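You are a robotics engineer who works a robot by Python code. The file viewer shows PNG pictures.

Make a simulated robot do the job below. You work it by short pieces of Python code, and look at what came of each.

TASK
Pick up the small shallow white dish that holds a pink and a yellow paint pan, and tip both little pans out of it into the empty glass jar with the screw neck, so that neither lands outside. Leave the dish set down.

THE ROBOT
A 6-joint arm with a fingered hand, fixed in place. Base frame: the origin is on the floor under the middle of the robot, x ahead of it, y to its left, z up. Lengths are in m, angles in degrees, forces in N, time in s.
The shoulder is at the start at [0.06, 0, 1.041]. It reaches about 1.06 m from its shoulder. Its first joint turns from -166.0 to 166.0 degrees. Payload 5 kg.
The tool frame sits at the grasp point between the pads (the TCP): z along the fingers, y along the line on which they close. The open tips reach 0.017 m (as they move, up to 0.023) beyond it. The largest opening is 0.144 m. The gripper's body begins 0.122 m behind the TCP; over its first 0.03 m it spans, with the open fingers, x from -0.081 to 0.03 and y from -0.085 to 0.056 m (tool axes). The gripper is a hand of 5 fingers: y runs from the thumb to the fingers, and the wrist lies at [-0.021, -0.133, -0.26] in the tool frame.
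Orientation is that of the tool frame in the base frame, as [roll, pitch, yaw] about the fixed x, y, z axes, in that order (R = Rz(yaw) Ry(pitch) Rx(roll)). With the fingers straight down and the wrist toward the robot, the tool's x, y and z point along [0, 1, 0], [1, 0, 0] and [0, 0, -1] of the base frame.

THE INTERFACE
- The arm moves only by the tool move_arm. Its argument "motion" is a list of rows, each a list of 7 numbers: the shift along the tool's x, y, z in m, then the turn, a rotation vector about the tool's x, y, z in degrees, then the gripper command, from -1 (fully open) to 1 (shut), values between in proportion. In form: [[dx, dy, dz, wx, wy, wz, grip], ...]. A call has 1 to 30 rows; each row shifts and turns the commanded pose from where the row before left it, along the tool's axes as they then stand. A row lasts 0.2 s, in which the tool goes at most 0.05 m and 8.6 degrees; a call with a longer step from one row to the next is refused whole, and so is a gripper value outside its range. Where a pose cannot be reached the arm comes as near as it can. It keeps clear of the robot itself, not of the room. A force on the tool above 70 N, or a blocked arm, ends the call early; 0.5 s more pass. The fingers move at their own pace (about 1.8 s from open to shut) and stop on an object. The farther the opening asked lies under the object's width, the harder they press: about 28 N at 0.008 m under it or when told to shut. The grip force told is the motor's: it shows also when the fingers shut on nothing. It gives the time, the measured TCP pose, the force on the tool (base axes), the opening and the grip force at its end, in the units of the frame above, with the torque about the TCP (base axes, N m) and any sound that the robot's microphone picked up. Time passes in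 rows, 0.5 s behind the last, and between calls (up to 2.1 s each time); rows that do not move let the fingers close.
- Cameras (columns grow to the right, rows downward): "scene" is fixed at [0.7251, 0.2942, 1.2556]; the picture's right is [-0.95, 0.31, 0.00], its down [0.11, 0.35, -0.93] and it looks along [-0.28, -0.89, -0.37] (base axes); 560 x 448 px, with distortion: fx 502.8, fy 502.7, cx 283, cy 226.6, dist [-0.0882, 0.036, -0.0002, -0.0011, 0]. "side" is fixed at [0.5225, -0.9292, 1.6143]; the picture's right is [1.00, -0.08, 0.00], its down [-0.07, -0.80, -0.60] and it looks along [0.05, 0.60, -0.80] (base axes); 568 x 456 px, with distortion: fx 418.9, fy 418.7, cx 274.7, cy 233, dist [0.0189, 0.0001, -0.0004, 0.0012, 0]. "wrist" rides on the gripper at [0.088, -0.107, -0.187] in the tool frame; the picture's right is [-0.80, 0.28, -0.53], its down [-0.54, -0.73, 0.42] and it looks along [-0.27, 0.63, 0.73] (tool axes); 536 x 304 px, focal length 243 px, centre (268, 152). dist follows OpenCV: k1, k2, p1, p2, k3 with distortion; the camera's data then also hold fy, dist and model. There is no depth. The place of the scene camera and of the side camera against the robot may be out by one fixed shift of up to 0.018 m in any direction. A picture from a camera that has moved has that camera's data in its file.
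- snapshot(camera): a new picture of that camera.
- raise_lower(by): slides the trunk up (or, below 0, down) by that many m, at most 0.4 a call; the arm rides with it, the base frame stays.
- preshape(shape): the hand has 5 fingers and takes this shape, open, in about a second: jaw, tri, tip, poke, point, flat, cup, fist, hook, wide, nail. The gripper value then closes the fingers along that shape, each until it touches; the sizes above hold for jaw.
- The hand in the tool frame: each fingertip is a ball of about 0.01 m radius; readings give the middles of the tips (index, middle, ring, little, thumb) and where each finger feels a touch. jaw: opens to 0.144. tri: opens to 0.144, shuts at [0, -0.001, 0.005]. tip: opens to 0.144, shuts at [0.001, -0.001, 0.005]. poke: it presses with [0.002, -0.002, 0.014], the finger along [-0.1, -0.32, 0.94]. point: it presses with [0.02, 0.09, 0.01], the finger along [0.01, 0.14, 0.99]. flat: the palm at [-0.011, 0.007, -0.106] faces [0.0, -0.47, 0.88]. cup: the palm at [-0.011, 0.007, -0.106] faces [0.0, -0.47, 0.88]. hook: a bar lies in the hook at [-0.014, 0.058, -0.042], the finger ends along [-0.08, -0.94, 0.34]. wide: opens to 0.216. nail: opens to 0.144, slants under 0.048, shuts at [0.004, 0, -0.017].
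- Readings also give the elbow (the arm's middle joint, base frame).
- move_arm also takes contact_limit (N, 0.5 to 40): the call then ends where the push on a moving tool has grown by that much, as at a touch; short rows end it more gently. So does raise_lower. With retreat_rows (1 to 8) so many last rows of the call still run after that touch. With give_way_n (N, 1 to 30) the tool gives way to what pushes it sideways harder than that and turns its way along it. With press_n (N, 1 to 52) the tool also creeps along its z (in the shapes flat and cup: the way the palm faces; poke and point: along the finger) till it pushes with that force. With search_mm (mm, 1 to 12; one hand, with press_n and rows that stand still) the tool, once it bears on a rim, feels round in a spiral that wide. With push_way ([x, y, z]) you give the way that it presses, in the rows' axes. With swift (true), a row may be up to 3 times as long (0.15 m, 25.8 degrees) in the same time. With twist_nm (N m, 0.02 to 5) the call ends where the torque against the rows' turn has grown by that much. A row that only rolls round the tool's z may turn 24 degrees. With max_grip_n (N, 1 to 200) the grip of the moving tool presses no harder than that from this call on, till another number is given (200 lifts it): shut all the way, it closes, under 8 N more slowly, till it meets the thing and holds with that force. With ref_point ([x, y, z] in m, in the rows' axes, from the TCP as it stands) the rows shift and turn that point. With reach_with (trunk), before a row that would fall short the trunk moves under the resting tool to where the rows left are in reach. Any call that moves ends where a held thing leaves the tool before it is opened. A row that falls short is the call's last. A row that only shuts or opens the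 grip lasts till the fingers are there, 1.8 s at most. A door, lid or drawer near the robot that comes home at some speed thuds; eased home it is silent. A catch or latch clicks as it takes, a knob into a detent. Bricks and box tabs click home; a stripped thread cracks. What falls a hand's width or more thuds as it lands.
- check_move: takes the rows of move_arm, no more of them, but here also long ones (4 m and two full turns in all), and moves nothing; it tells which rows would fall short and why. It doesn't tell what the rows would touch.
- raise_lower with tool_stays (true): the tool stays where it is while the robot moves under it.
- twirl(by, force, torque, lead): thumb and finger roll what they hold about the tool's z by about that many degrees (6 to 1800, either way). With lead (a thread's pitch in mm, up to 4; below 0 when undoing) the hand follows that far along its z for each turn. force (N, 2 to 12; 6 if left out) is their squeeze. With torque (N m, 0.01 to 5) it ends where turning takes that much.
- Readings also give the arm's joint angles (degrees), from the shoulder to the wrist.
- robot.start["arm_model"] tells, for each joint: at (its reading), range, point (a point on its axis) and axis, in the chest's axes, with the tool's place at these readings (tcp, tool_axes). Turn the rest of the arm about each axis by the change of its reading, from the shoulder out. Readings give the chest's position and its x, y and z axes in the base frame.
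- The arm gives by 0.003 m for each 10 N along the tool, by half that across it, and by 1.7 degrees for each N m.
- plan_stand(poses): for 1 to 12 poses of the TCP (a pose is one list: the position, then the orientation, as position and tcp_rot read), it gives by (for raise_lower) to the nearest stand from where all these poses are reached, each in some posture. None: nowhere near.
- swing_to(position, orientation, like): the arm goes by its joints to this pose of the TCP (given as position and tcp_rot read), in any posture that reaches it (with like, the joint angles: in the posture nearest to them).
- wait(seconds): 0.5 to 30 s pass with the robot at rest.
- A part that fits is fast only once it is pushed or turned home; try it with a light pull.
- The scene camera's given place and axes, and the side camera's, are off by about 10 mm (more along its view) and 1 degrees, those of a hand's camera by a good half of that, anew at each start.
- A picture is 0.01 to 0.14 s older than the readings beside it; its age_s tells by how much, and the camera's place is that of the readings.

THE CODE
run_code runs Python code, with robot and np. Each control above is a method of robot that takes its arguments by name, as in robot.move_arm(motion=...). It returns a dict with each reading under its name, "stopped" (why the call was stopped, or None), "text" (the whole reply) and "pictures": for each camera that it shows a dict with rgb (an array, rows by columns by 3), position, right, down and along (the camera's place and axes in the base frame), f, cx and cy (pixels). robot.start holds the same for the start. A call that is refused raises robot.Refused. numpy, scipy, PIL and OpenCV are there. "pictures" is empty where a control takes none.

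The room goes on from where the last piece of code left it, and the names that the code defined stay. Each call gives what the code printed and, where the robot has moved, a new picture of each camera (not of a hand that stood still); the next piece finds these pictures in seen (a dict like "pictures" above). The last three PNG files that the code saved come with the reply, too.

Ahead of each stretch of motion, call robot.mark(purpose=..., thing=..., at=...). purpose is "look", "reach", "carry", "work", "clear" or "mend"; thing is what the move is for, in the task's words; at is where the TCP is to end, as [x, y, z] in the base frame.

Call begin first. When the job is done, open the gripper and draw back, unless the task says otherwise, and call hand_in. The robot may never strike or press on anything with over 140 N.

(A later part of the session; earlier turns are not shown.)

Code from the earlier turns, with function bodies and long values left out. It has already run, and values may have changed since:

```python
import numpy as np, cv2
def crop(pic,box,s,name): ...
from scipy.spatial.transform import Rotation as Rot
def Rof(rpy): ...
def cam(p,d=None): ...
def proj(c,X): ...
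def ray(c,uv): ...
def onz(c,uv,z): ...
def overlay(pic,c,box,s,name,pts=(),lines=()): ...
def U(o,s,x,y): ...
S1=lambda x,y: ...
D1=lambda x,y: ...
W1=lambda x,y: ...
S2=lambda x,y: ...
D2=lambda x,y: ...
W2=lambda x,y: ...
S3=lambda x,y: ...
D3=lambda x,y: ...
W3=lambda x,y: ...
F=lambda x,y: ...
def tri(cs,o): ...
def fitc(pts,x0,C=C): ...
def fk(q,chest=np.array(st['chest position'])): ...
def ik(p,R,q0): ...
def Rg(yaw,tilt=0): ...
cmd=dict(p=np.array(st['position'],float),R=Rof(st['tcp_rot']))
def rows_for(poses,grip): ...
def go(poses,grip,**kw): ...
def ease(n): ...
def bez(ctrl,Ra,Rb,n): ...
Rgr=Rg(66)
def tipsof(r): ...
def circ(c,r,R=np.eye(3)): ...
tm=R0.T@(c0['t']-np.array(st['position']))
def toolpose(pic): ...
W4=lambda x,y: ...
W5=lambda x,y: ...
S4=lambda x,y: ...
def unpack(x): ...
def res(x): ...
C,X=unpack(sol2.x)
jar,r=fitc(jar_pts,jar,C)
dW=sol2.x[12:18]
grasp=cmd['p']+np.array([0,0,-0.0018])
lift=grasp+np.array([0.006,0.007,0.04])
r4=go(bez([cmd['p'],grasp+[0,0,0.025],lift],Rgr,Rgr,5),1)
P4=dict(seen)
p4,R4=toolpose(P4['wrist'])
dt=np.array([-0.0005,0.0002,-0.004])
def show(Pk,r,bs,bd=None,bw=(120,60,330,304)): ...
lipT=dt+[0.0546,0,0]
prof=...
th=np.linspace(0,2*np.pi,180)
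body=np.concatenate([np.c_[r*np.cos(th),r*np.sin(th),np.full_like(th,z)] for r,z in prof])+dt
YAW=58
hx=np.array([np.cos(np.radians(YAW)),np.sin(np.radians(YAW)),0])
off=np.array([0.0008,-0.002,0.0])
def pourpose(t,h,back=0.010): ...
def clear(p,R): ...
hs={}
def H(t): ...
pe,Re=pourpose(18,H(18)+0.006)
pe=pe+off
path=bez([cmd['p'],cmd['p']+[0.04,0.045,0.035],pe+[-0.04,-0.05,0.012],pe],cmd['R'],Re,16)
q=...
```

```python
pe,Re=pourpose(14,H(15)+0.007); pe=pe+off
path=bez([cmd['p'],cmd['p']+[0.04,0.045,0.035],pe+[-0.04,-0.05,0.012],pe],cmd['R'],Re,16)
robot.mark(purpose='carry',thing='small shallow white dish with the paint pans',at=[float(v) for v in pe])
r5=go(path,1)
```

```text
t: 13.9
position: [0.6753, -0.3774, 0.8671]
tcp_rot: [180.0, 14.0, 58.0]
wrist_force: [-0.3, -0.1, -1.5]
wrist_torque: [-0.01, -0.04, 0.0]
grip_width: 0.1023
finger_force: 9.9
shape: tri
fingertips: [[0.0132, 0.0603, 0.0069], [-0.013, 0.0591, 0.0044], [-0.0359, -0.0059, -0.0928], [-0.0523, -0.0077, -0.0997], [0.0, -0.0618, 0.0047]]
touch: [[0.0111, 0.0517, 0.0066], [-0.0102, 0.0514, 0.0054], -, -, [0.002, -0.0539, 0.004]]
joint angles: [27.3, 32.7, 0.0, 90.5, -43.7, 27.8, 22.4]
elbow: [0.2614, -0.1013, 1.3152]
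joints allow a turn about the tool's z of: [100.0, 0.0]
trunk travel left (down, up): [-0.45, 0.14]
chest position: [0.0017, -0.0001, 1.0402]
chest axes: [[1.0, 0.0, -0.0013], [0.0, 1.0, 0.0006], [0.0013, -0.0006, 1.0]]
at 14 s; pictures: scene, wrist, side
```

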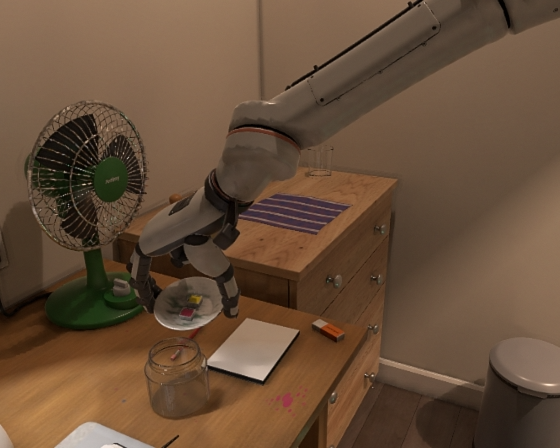

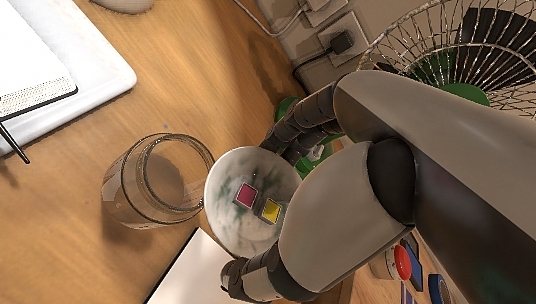

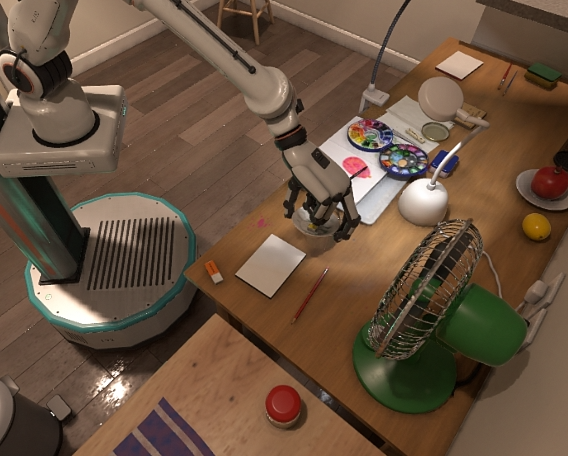

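```python
P5=dict(seen)
p5,R5=show(P5,r5,(115,270,275,420),(260,170,370,290),(120,100,330,304))
print(p5,Rot.from_matrix(R5).as_euler('xyz',degrees=True),cmd['p'],Rot.from_matrix(cmd['R']).as_euler('xyz',degrees=True)); print(p5+R5@lipT-jar[:3])
```

```text
[ 0.6736 -0.3755  0.8671] [-179.9503   13.9395   58.0036] [ 0.6741 -0.3781  0.8669] [180.  14.  58.]
[-0.0049 -0.0079  0.0332]
at 14 s; pictures: a.png, b.png, c.png
```

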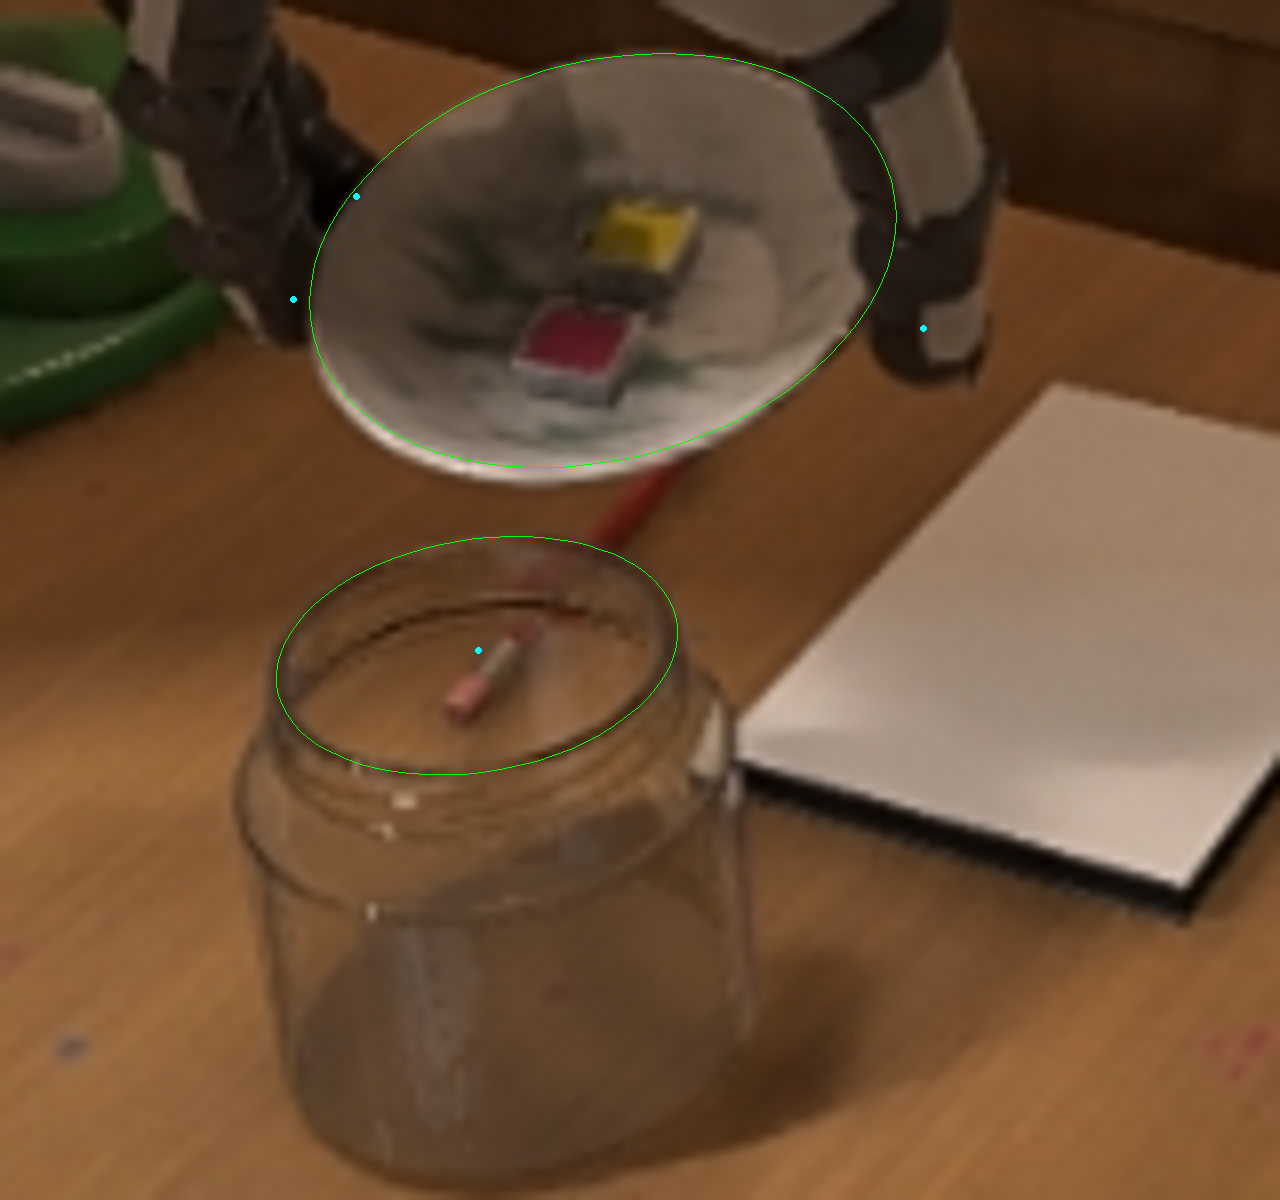

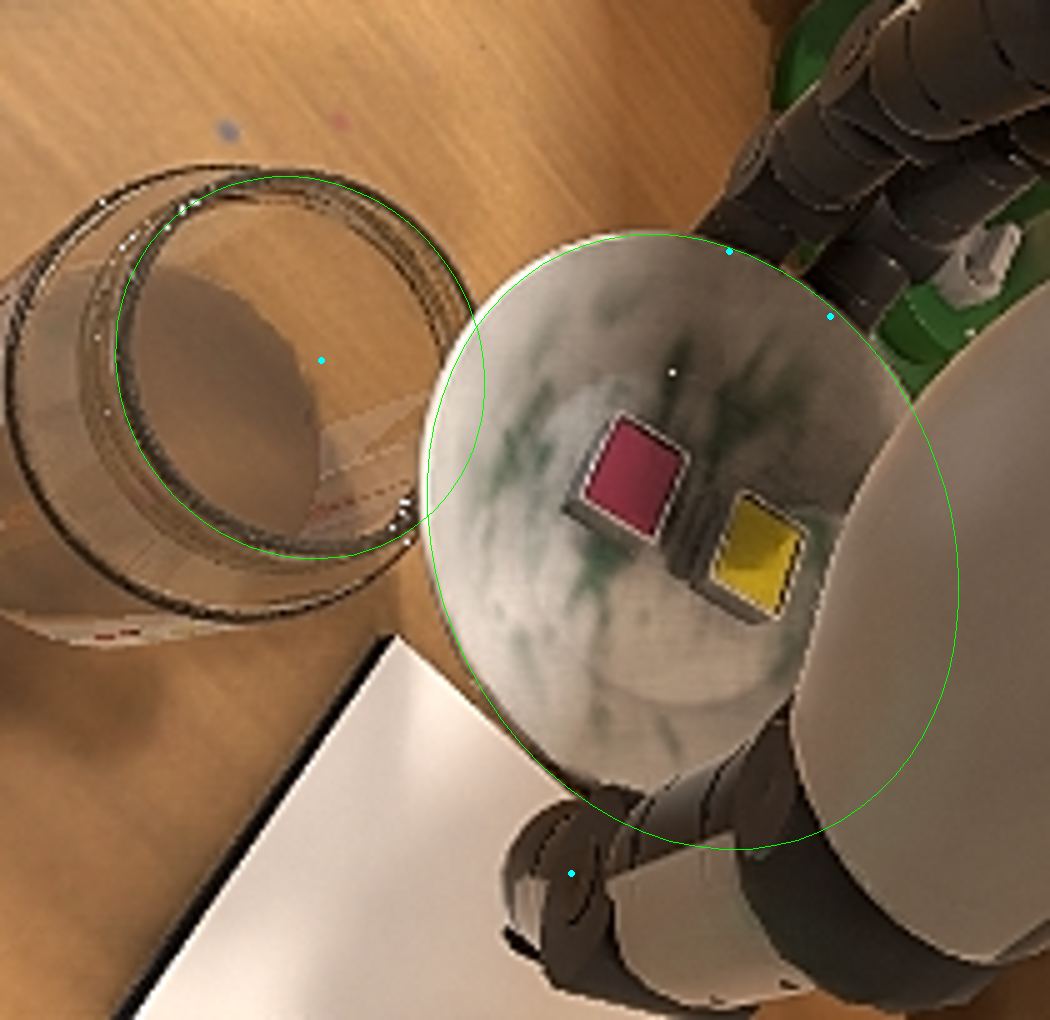

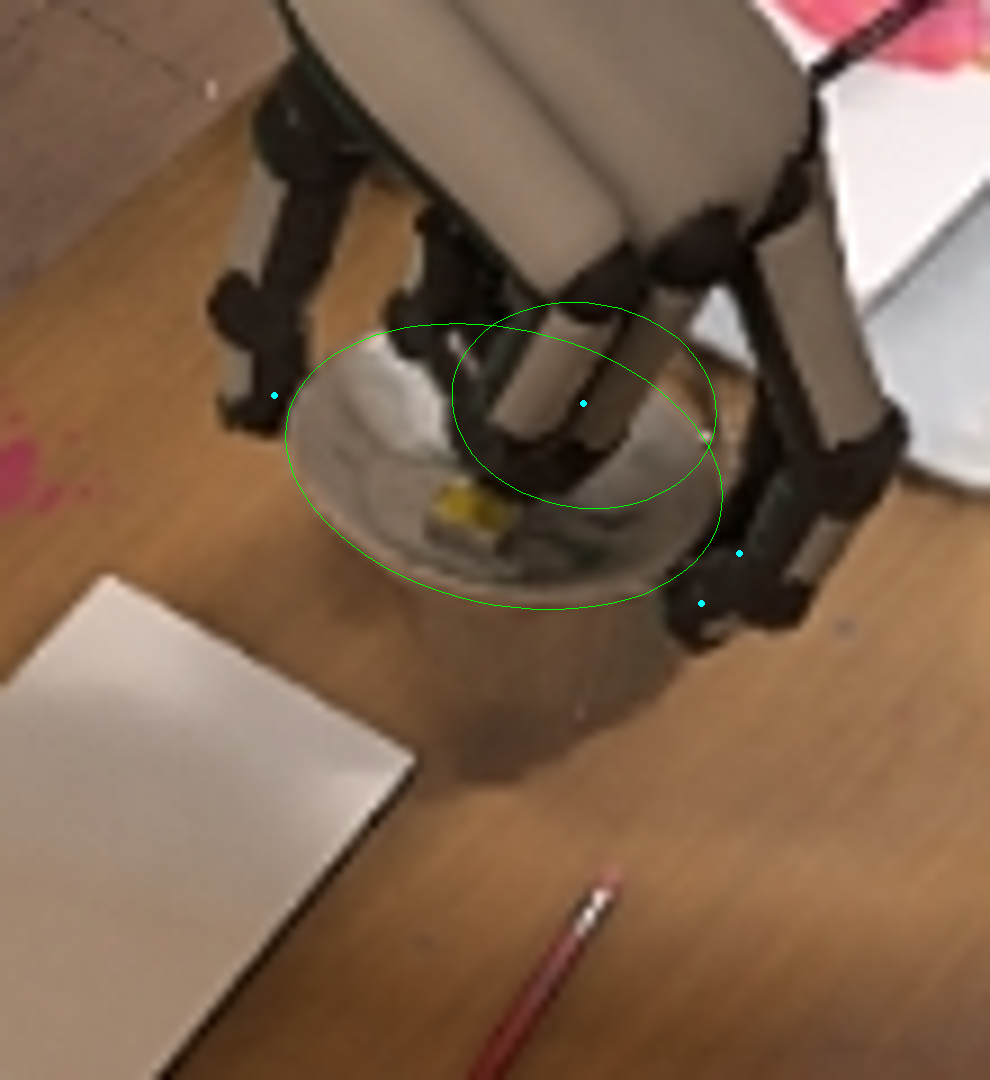

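```python
off=np.array([0.0007,-0.0024,0.0])
def pp(t,extra=0.0):
    p,R=pourpose(t,H(t)+0.002+extra,back=0.012); return p+off,R
robot.mark(purpose='work',thing='tip the paint pans from the dish into the glass jar',at=[float(v) for v in pp(70)[0]])
s=ease(9); d0=cmd['p']-pp(14)[0]
path=[(pp(14+28*a)[0]+d0*(1-a),pp(14+28*a)[1]) for a in s]
r6=go(path,1)
```

```text
t: 16.2
position: [0.6786, -0.3694, 0.8712]
tcp_rot: [179.9, 42.0, 57.9]
wrist_force: [-0.1, 0.8, -1.4]
wrist_torque: [0.0, -0.04, -0.02]
grip_width: 0.1002
finger_force: 9.8
shape: tri
fingertips: [[0.0121, 0.0603, 0.006], [-0.0126, 0.0595, 0.0063], [-0.0359, -0.0059, -0.0928], [-0.0523, -0.0077, -0.0997], [0.0, -0.0618, 0.0047]]
touch: [[0.0106, 0.0511, 0.0063], [-0.0102, 0.0522, 0.0057], -, -, [0.0023, -0.0541, 0.0035]]
joint angles: [15.7, 39.5, 0.0, 86.4, -85.7, 53.6, 37.3]
elbow: [0.3065, -0.0701, 1.2905]
joints allow a turn about the tool's z of: [90.0, -90.0]
trunk travel left (down, up): [-0.45, 0.14]
chest position: [0.0019, 0.0002, 1.0403]
chest axes: [[1.0, 0.0, -0.0015], [0.0, 1.0, 0.0003], [0.0015, -0.0003, 1.0]]
at 16 s; pictures: scene, wrist, side
```

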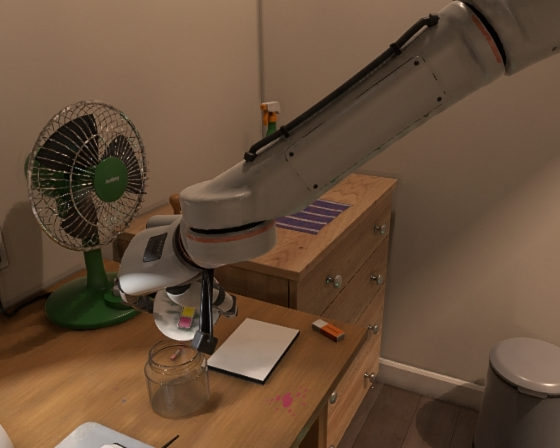

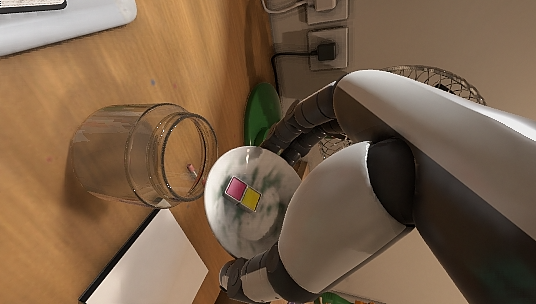

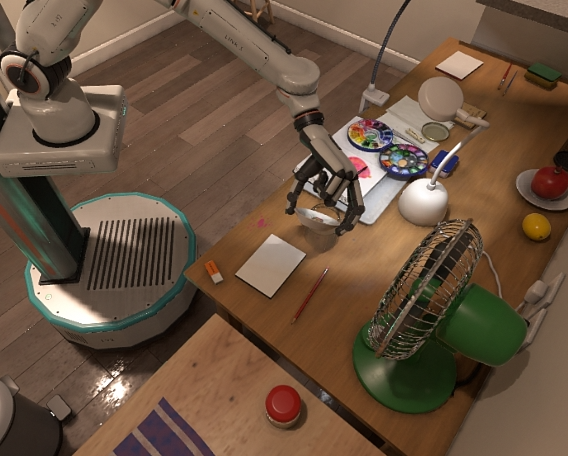

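```python
P6=dict(seen)
p6,R6=show(P6,r6,(115,270,275,420),(260,170,370,290),(120,100,330,304))
print(p6,Rot.from_matrix(R6).as_euler('xyz',degrees=True),cmd['p'],Rot.from_matrix(cmd['R']).as_euler('xyz',degrees=True)); print(p6+R6@lipT-jar[:3],clear(p6,R6))
```

```text
[ 0.6785 -0.3692  0.8709] [179.8557  41.8231  57.8491] [ 0.6785 -0.3713  0.8716] [180.  42.  58.]
[-0.0055 -0.0105  0.0131] 0.0070094852237833315
at 16 s; pictures: a.png, b.png, c.png
```

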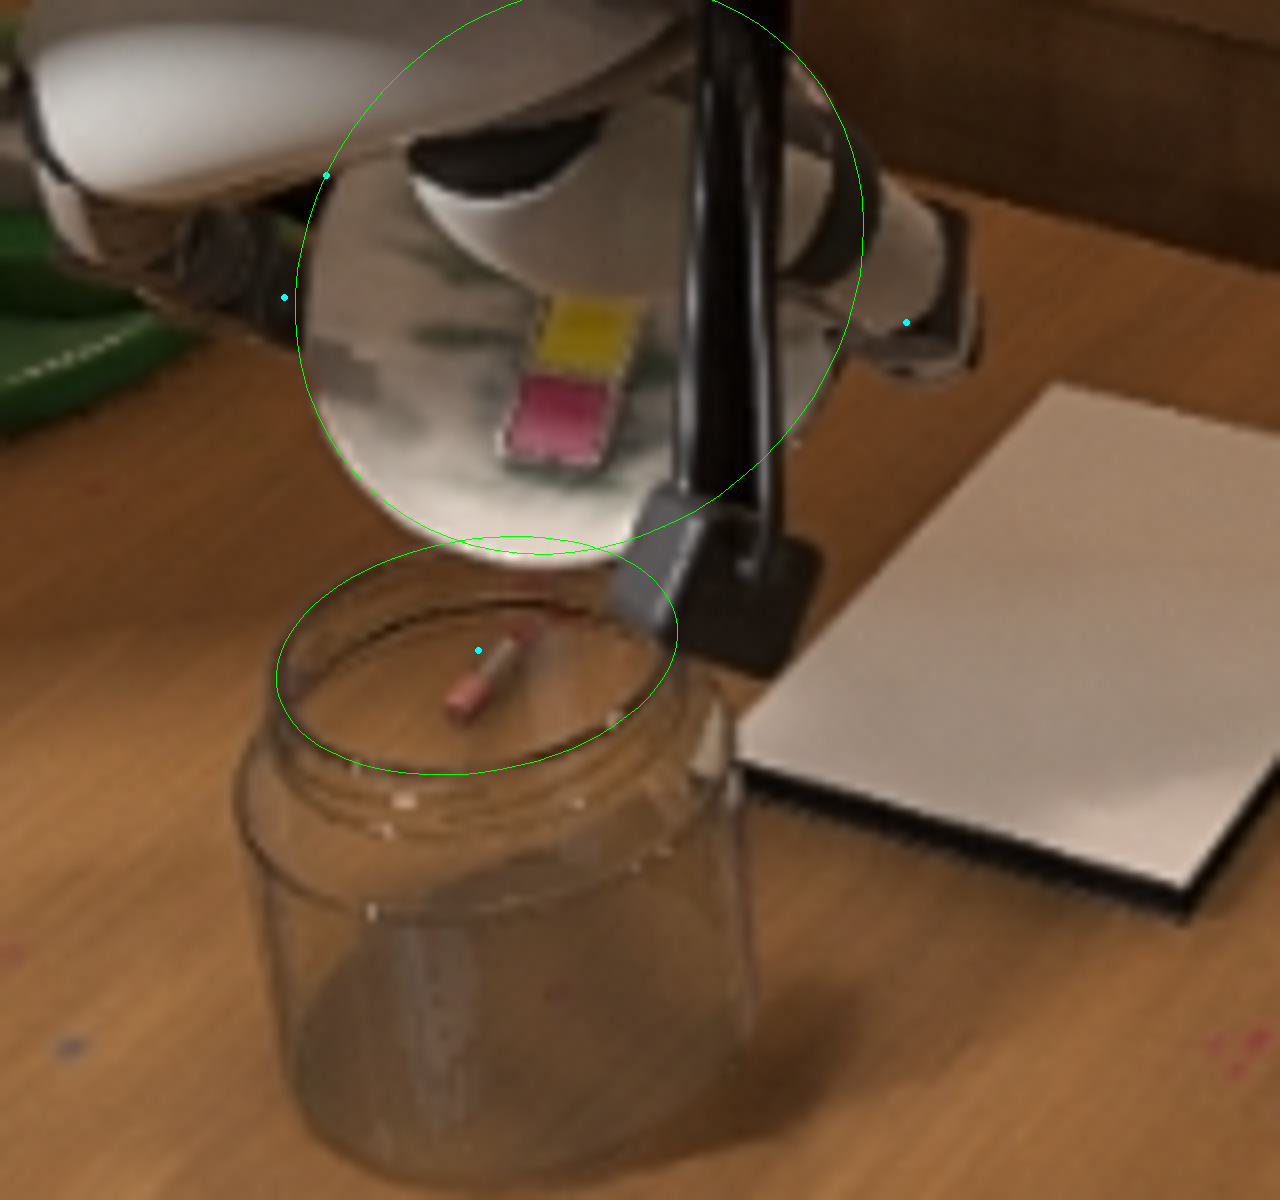

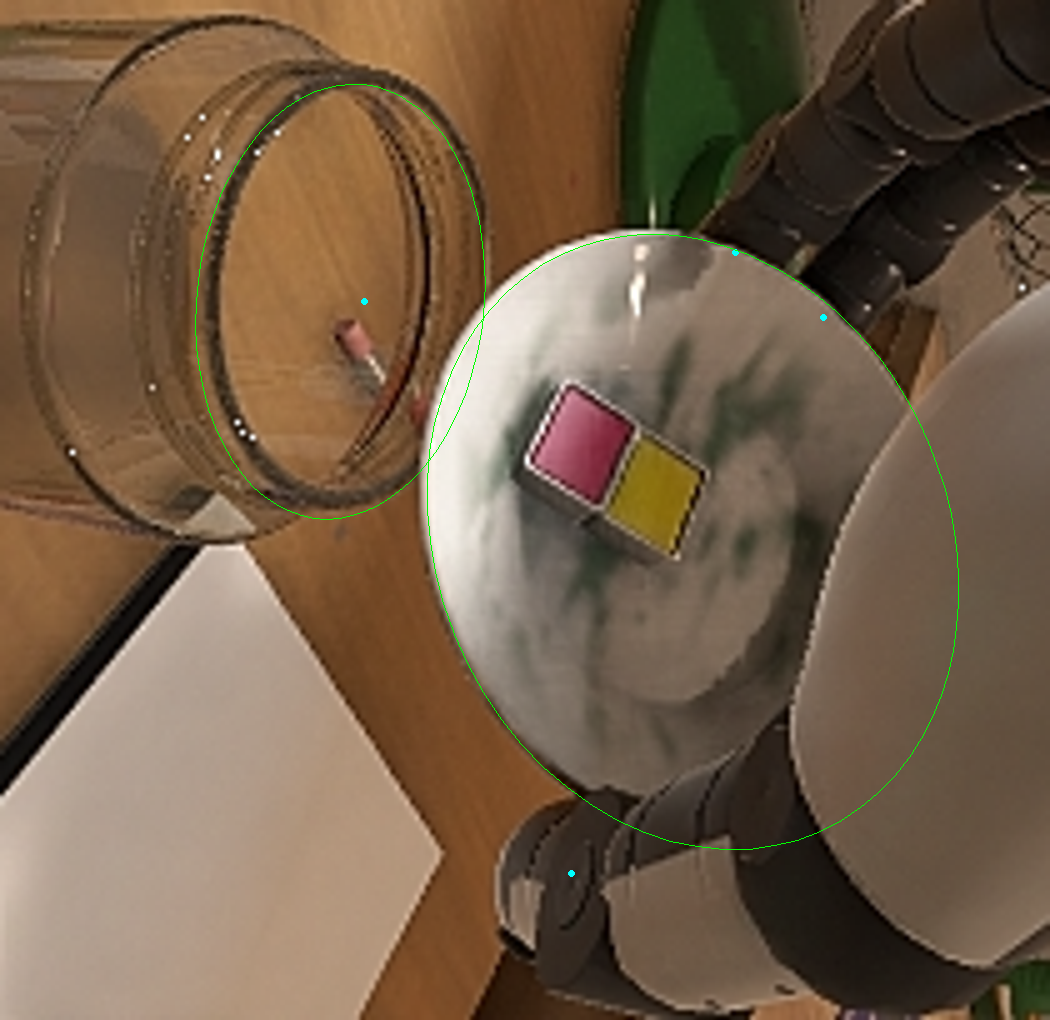

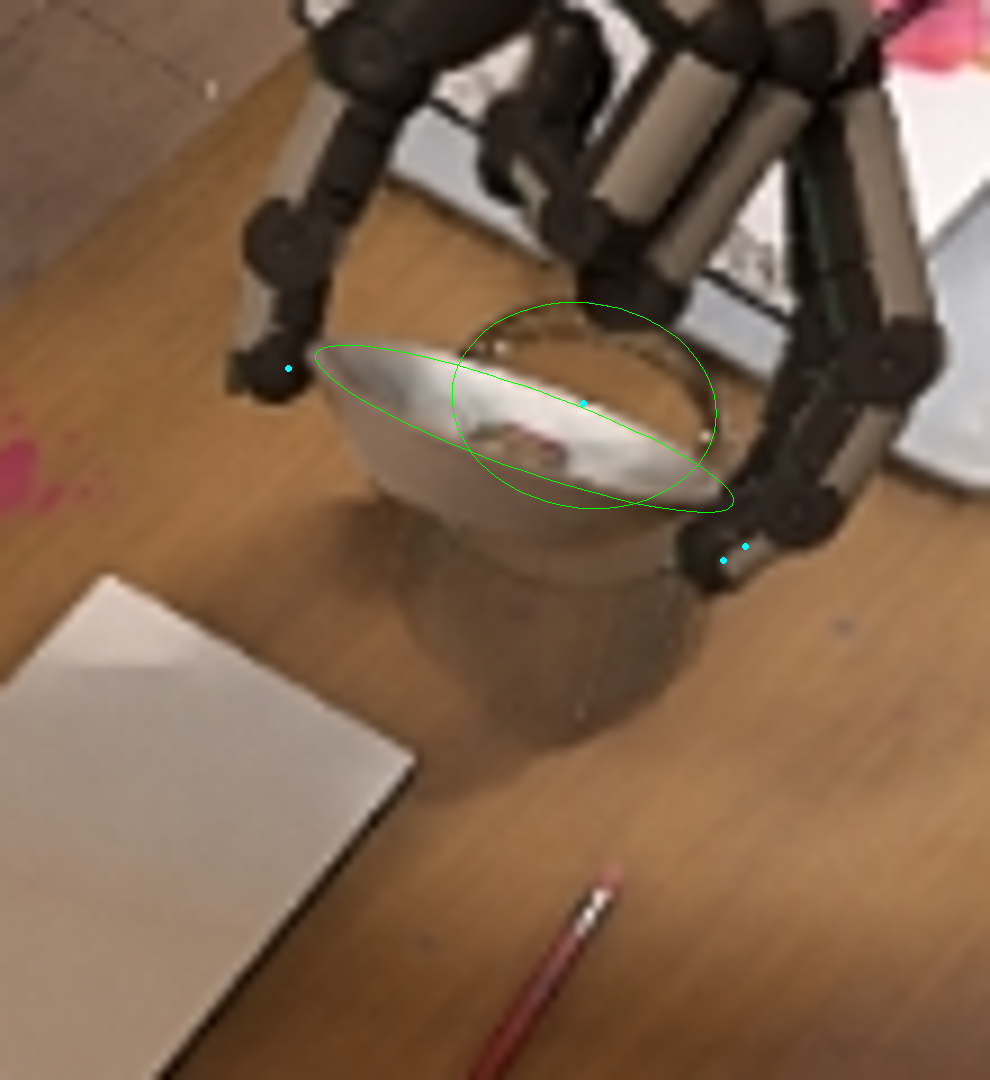

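```python
s=ease(13)
path=[pp(42+26*a,extra=0.001*a) for a in s]
r7=go(path,1)
```

```text
t: 19.3
position: [0.6898, -0.3544, 0.8819]
tcp_rot: [-179.6, 68.3, 58.3]
wrist_force: [1.1, 0.1, -1.5]
wrist_torque: [-0.04, 0.02, 0.0]
grip_width: 0.101
finger_force: 10.4
shape: tri
fingertips: [[0.0132, 0.0595, 0.0059], [-0.0128, 0.0595, 0.0061], [-0.0359, -0.0059, -0.0928], [-0.0523, -0.0077, -0.0997], [0.0009, -0.0618, 0.0044]]
touch: [[0.0109, 0.0517, 0.0062], [-0.0098, 0.0519, 0.0063], -, -, [0.0037, -0.054, 0.0037]]
joint angles: [7.6, 51.8, 0.0, 77.6, -108.2, 80.5, 26.7]
elbow: [0.3587, -0.039, 1.2288]
joints allow a turn about the tool's z of: [70.0, -80.0]
trunk travel left (down, up): [-0.45, 0.14]
chest position: [0.0021, 0.0004, 1.0402]
chest axes: [[1.0, 0.0, -0.0018], [0.0, 1.0, 0.0001], [0.0018, -0.0001, 1.0]]
at 19 s; pictures: scene, wrist, side
```

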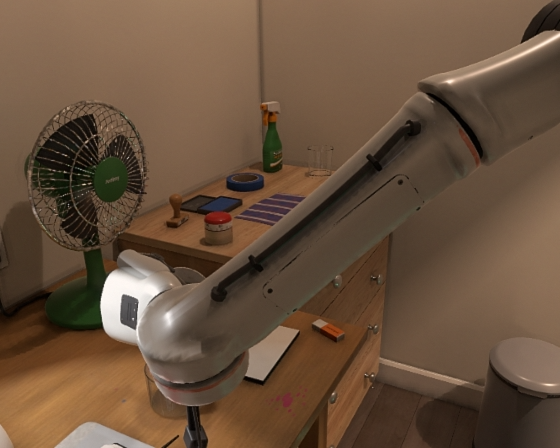

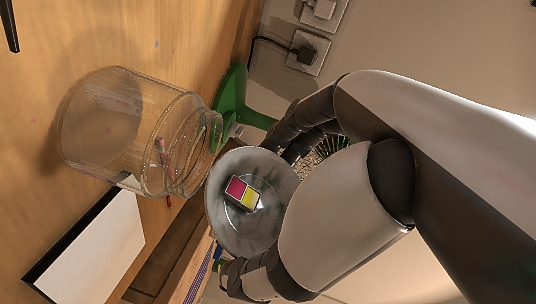

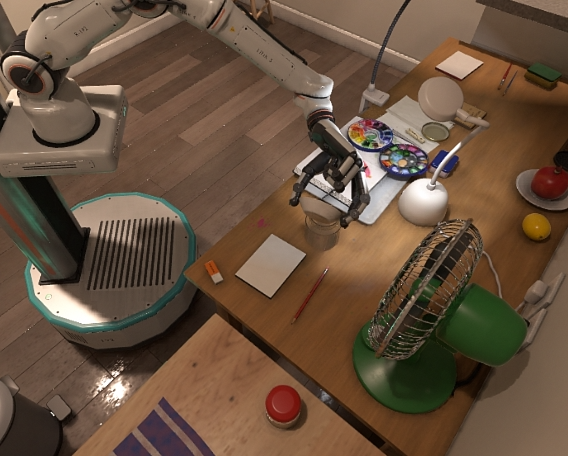

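```python
P7=dict(seen)
p7,R7=show(P7,r7,(115,270,275,420),(260,170,370,290),(60,60,330,304))
print(p7+R7@lipT-jar[:3],clear(p7,R7))
```

```text
[-0.0059 -0.0102  0.0082] 0.010807164794346043
at 19 s; pictures: a.png, b.png, c.png
```

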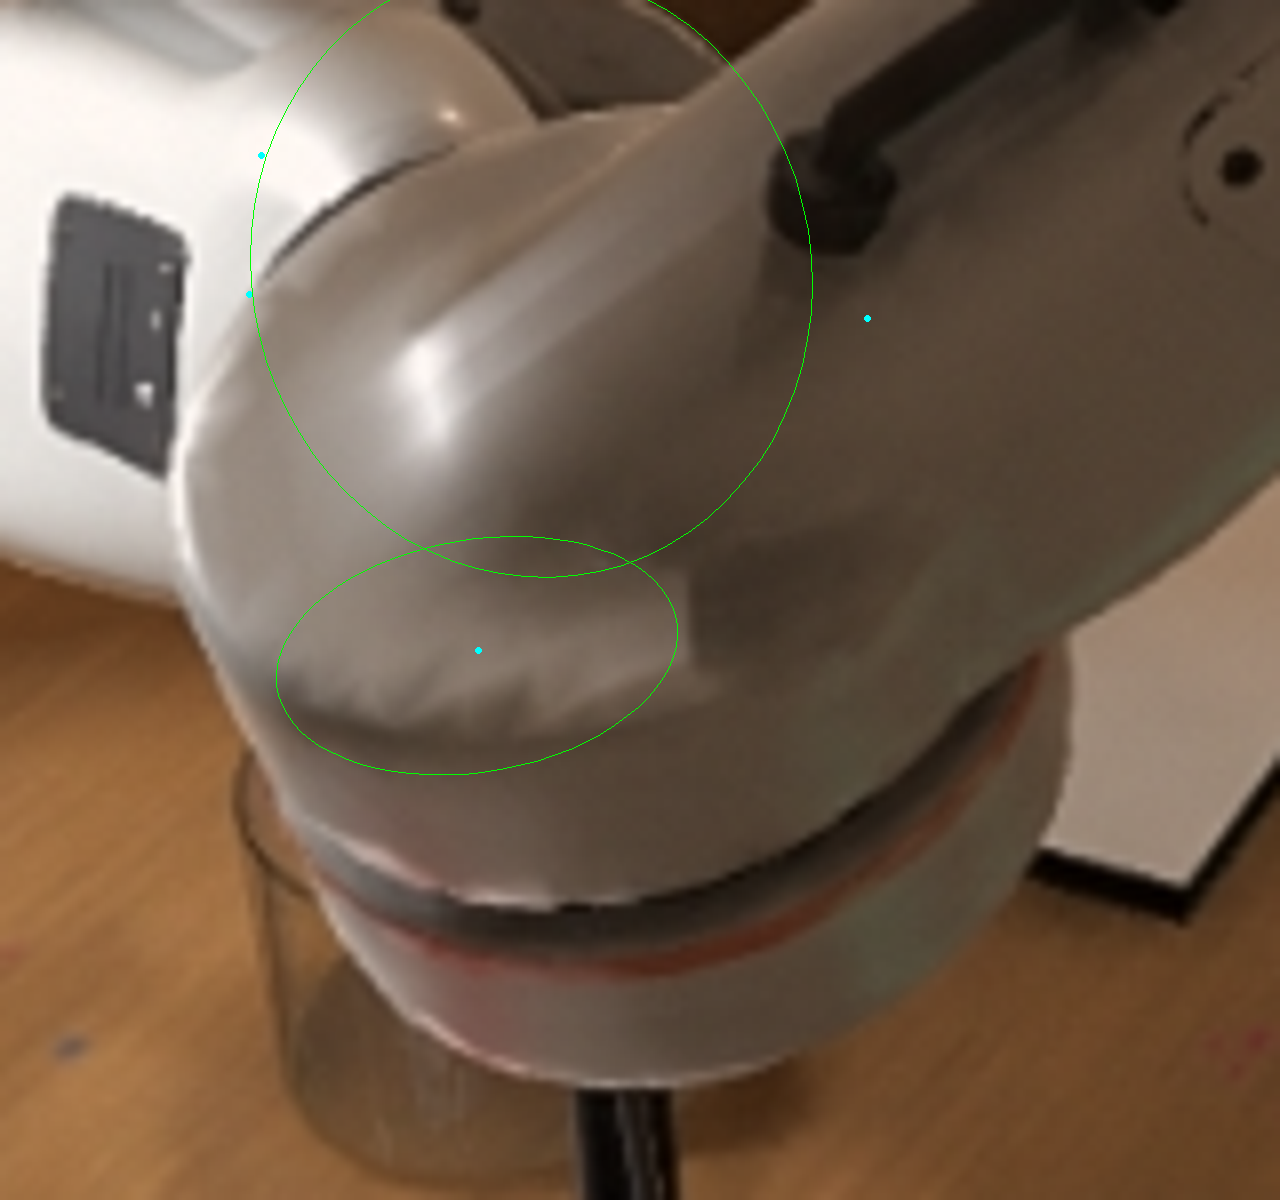

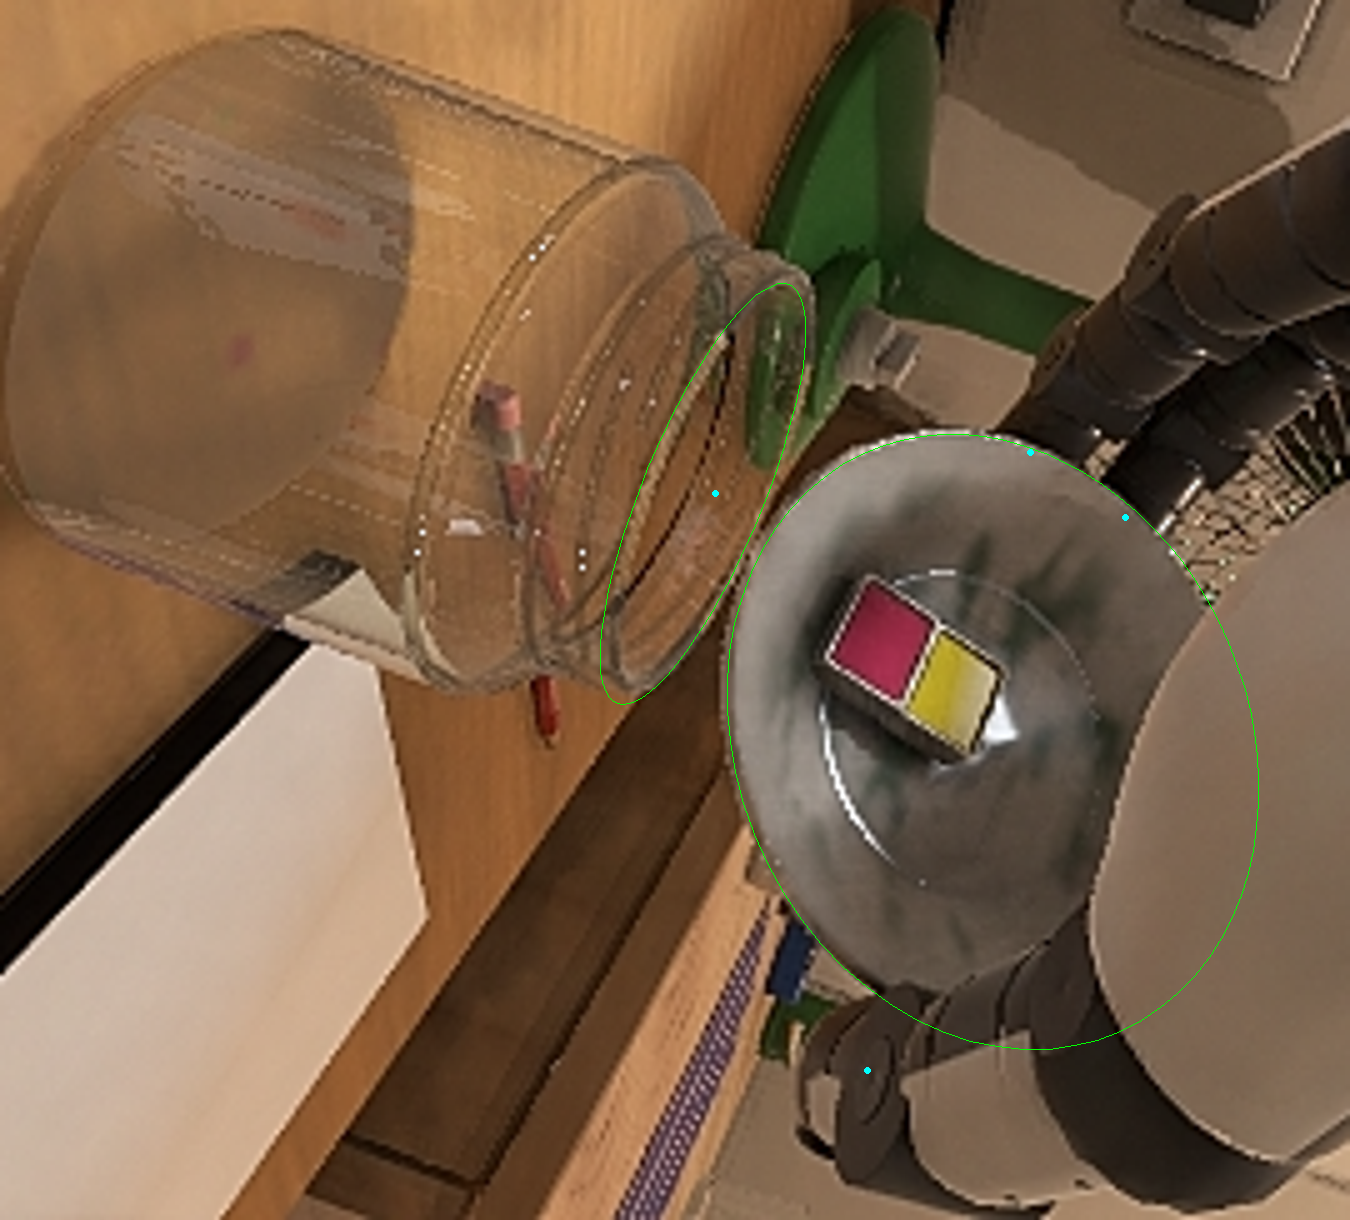

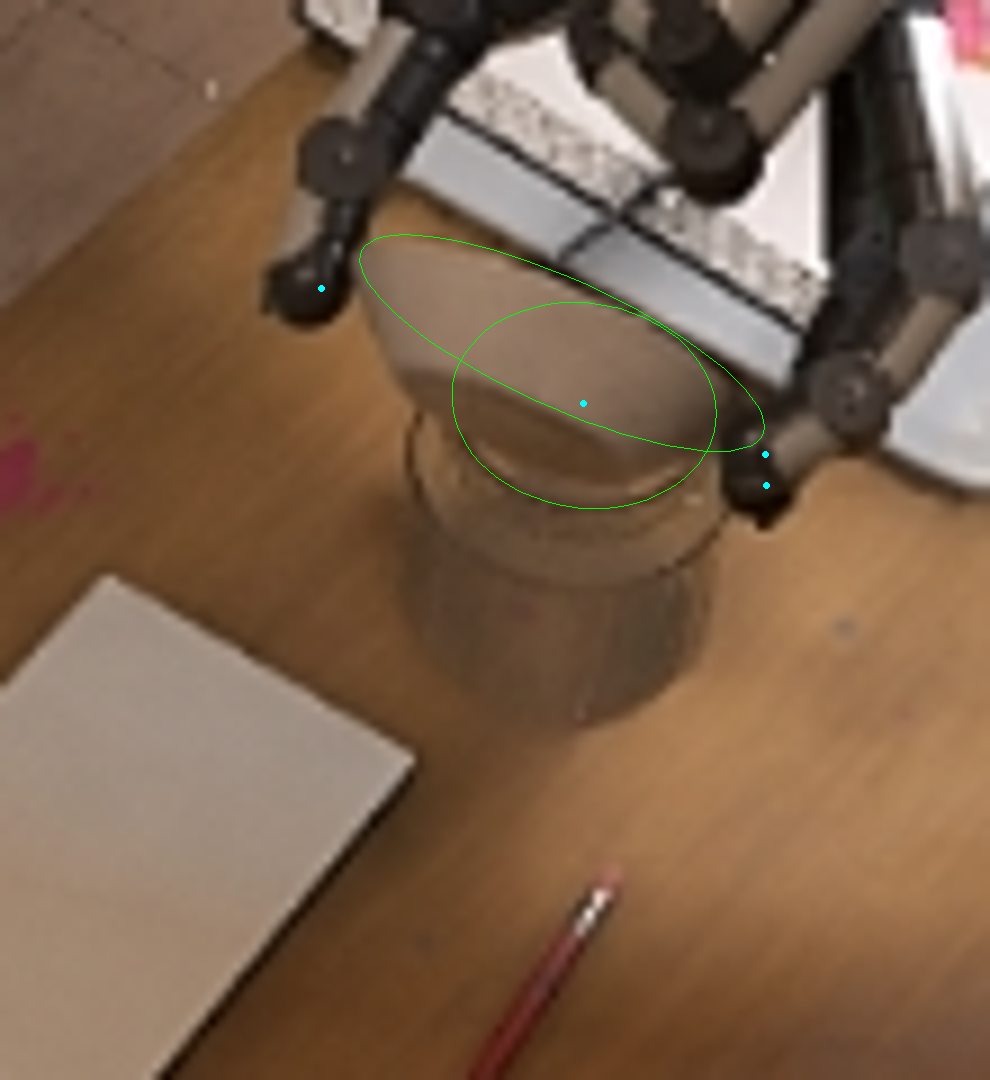

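```python
yv=Rg(YAW)[:,1]
def pq(t,a=1.0):
    p,R=pp(t,extra=0.001-0.003*a); return p+a*0.002*yv,R
s=ease(9)
path=[pq(68+14*a,min(1,2.5*a)) for a in s]
print(path[-1][0]+path[-1][1]@tm, clear(path[-1][0]-off,path[-1][1]))
robot.mark(purpose='work',thing='tip the paint pans from the dish into the glass jar',at=[float(v) for v in path[-1][0]])
r8=go(path,1)
```

```text
[ 0.7117 -0.1225  0.8224] 0.008732447473539807
t: 21.3
position: [0.6973, -0.3444, 0.882]
tcp_rot: [-177.8, 82.1, 60.4]
wrist_force: [-0.2, -1.2, -1.8]
wrist_torque: [0.0, -0.03, 0.02]
grip_width: 0.1001
finger_force: 10.2
shape: tri
fingertips: [[0.0132, 0.0595, 0.0059], [-0.012, 0.0603, 0.0058], [-0.0359, -0.0059, -0.0928], [-0.0523, -0.0077, -0.0997], [-0.0008, -0.062, 0.0044]]
touch: [[0.0108, 0.0519, 0.0059], [-0.0094, 0.0523, 0.0058], -, -, [0.0015, -0.054, 0.0041]]
joint angles: [5.1, 60.1, 0.0, 71.2, -119.8, 93.1, 17.9]
elbow: [0.3857, -0.0311, 1.1824]
joints allow a turn about the tool's z of: [60.0, -70.0]
trunk travel left (down, up): [-0.45, 0.14]
chest position: [0.001, 0.0005, 1.041]
chest axes: [[1.0, 0.0, -0.0019], [0.0, 1.0, 0.0001], [0.0019, -0.0001, 1.0]]
at 21 s; pictures: scene, wrist, side
```

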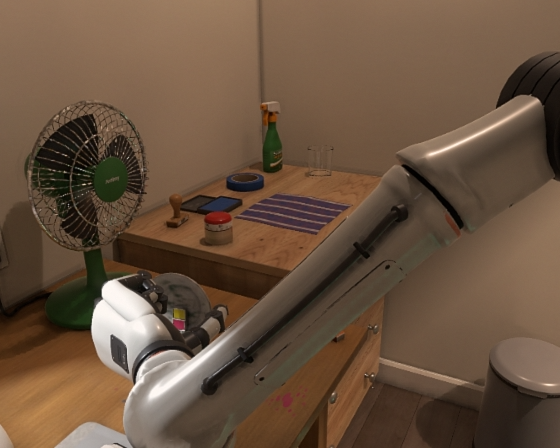

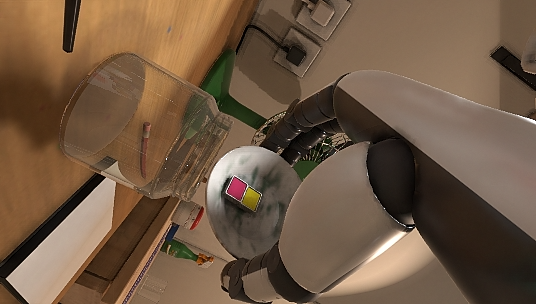

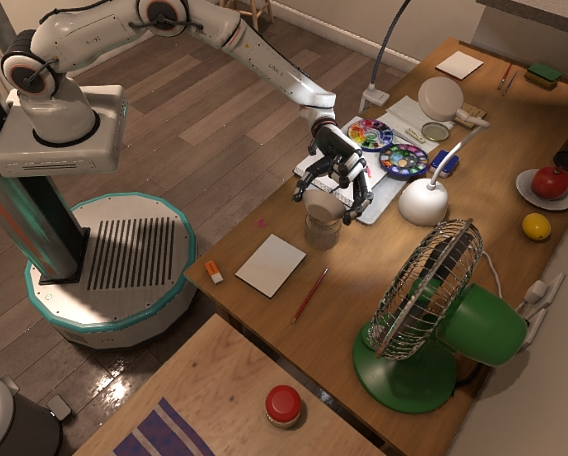

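```python
P8=dict(seen)
p8,R8=show(P8,r8,(115,270,275,448),(260,130,390,290),(40,40,310,304))
print(p8+R8@lipT-jar[:3],clear(p8,R8))
```

```text
[-0.0041 -0.0104  0.0038] 0.0077688764494750935
at 21 s; pictures: a.png, b.png, c.png
```

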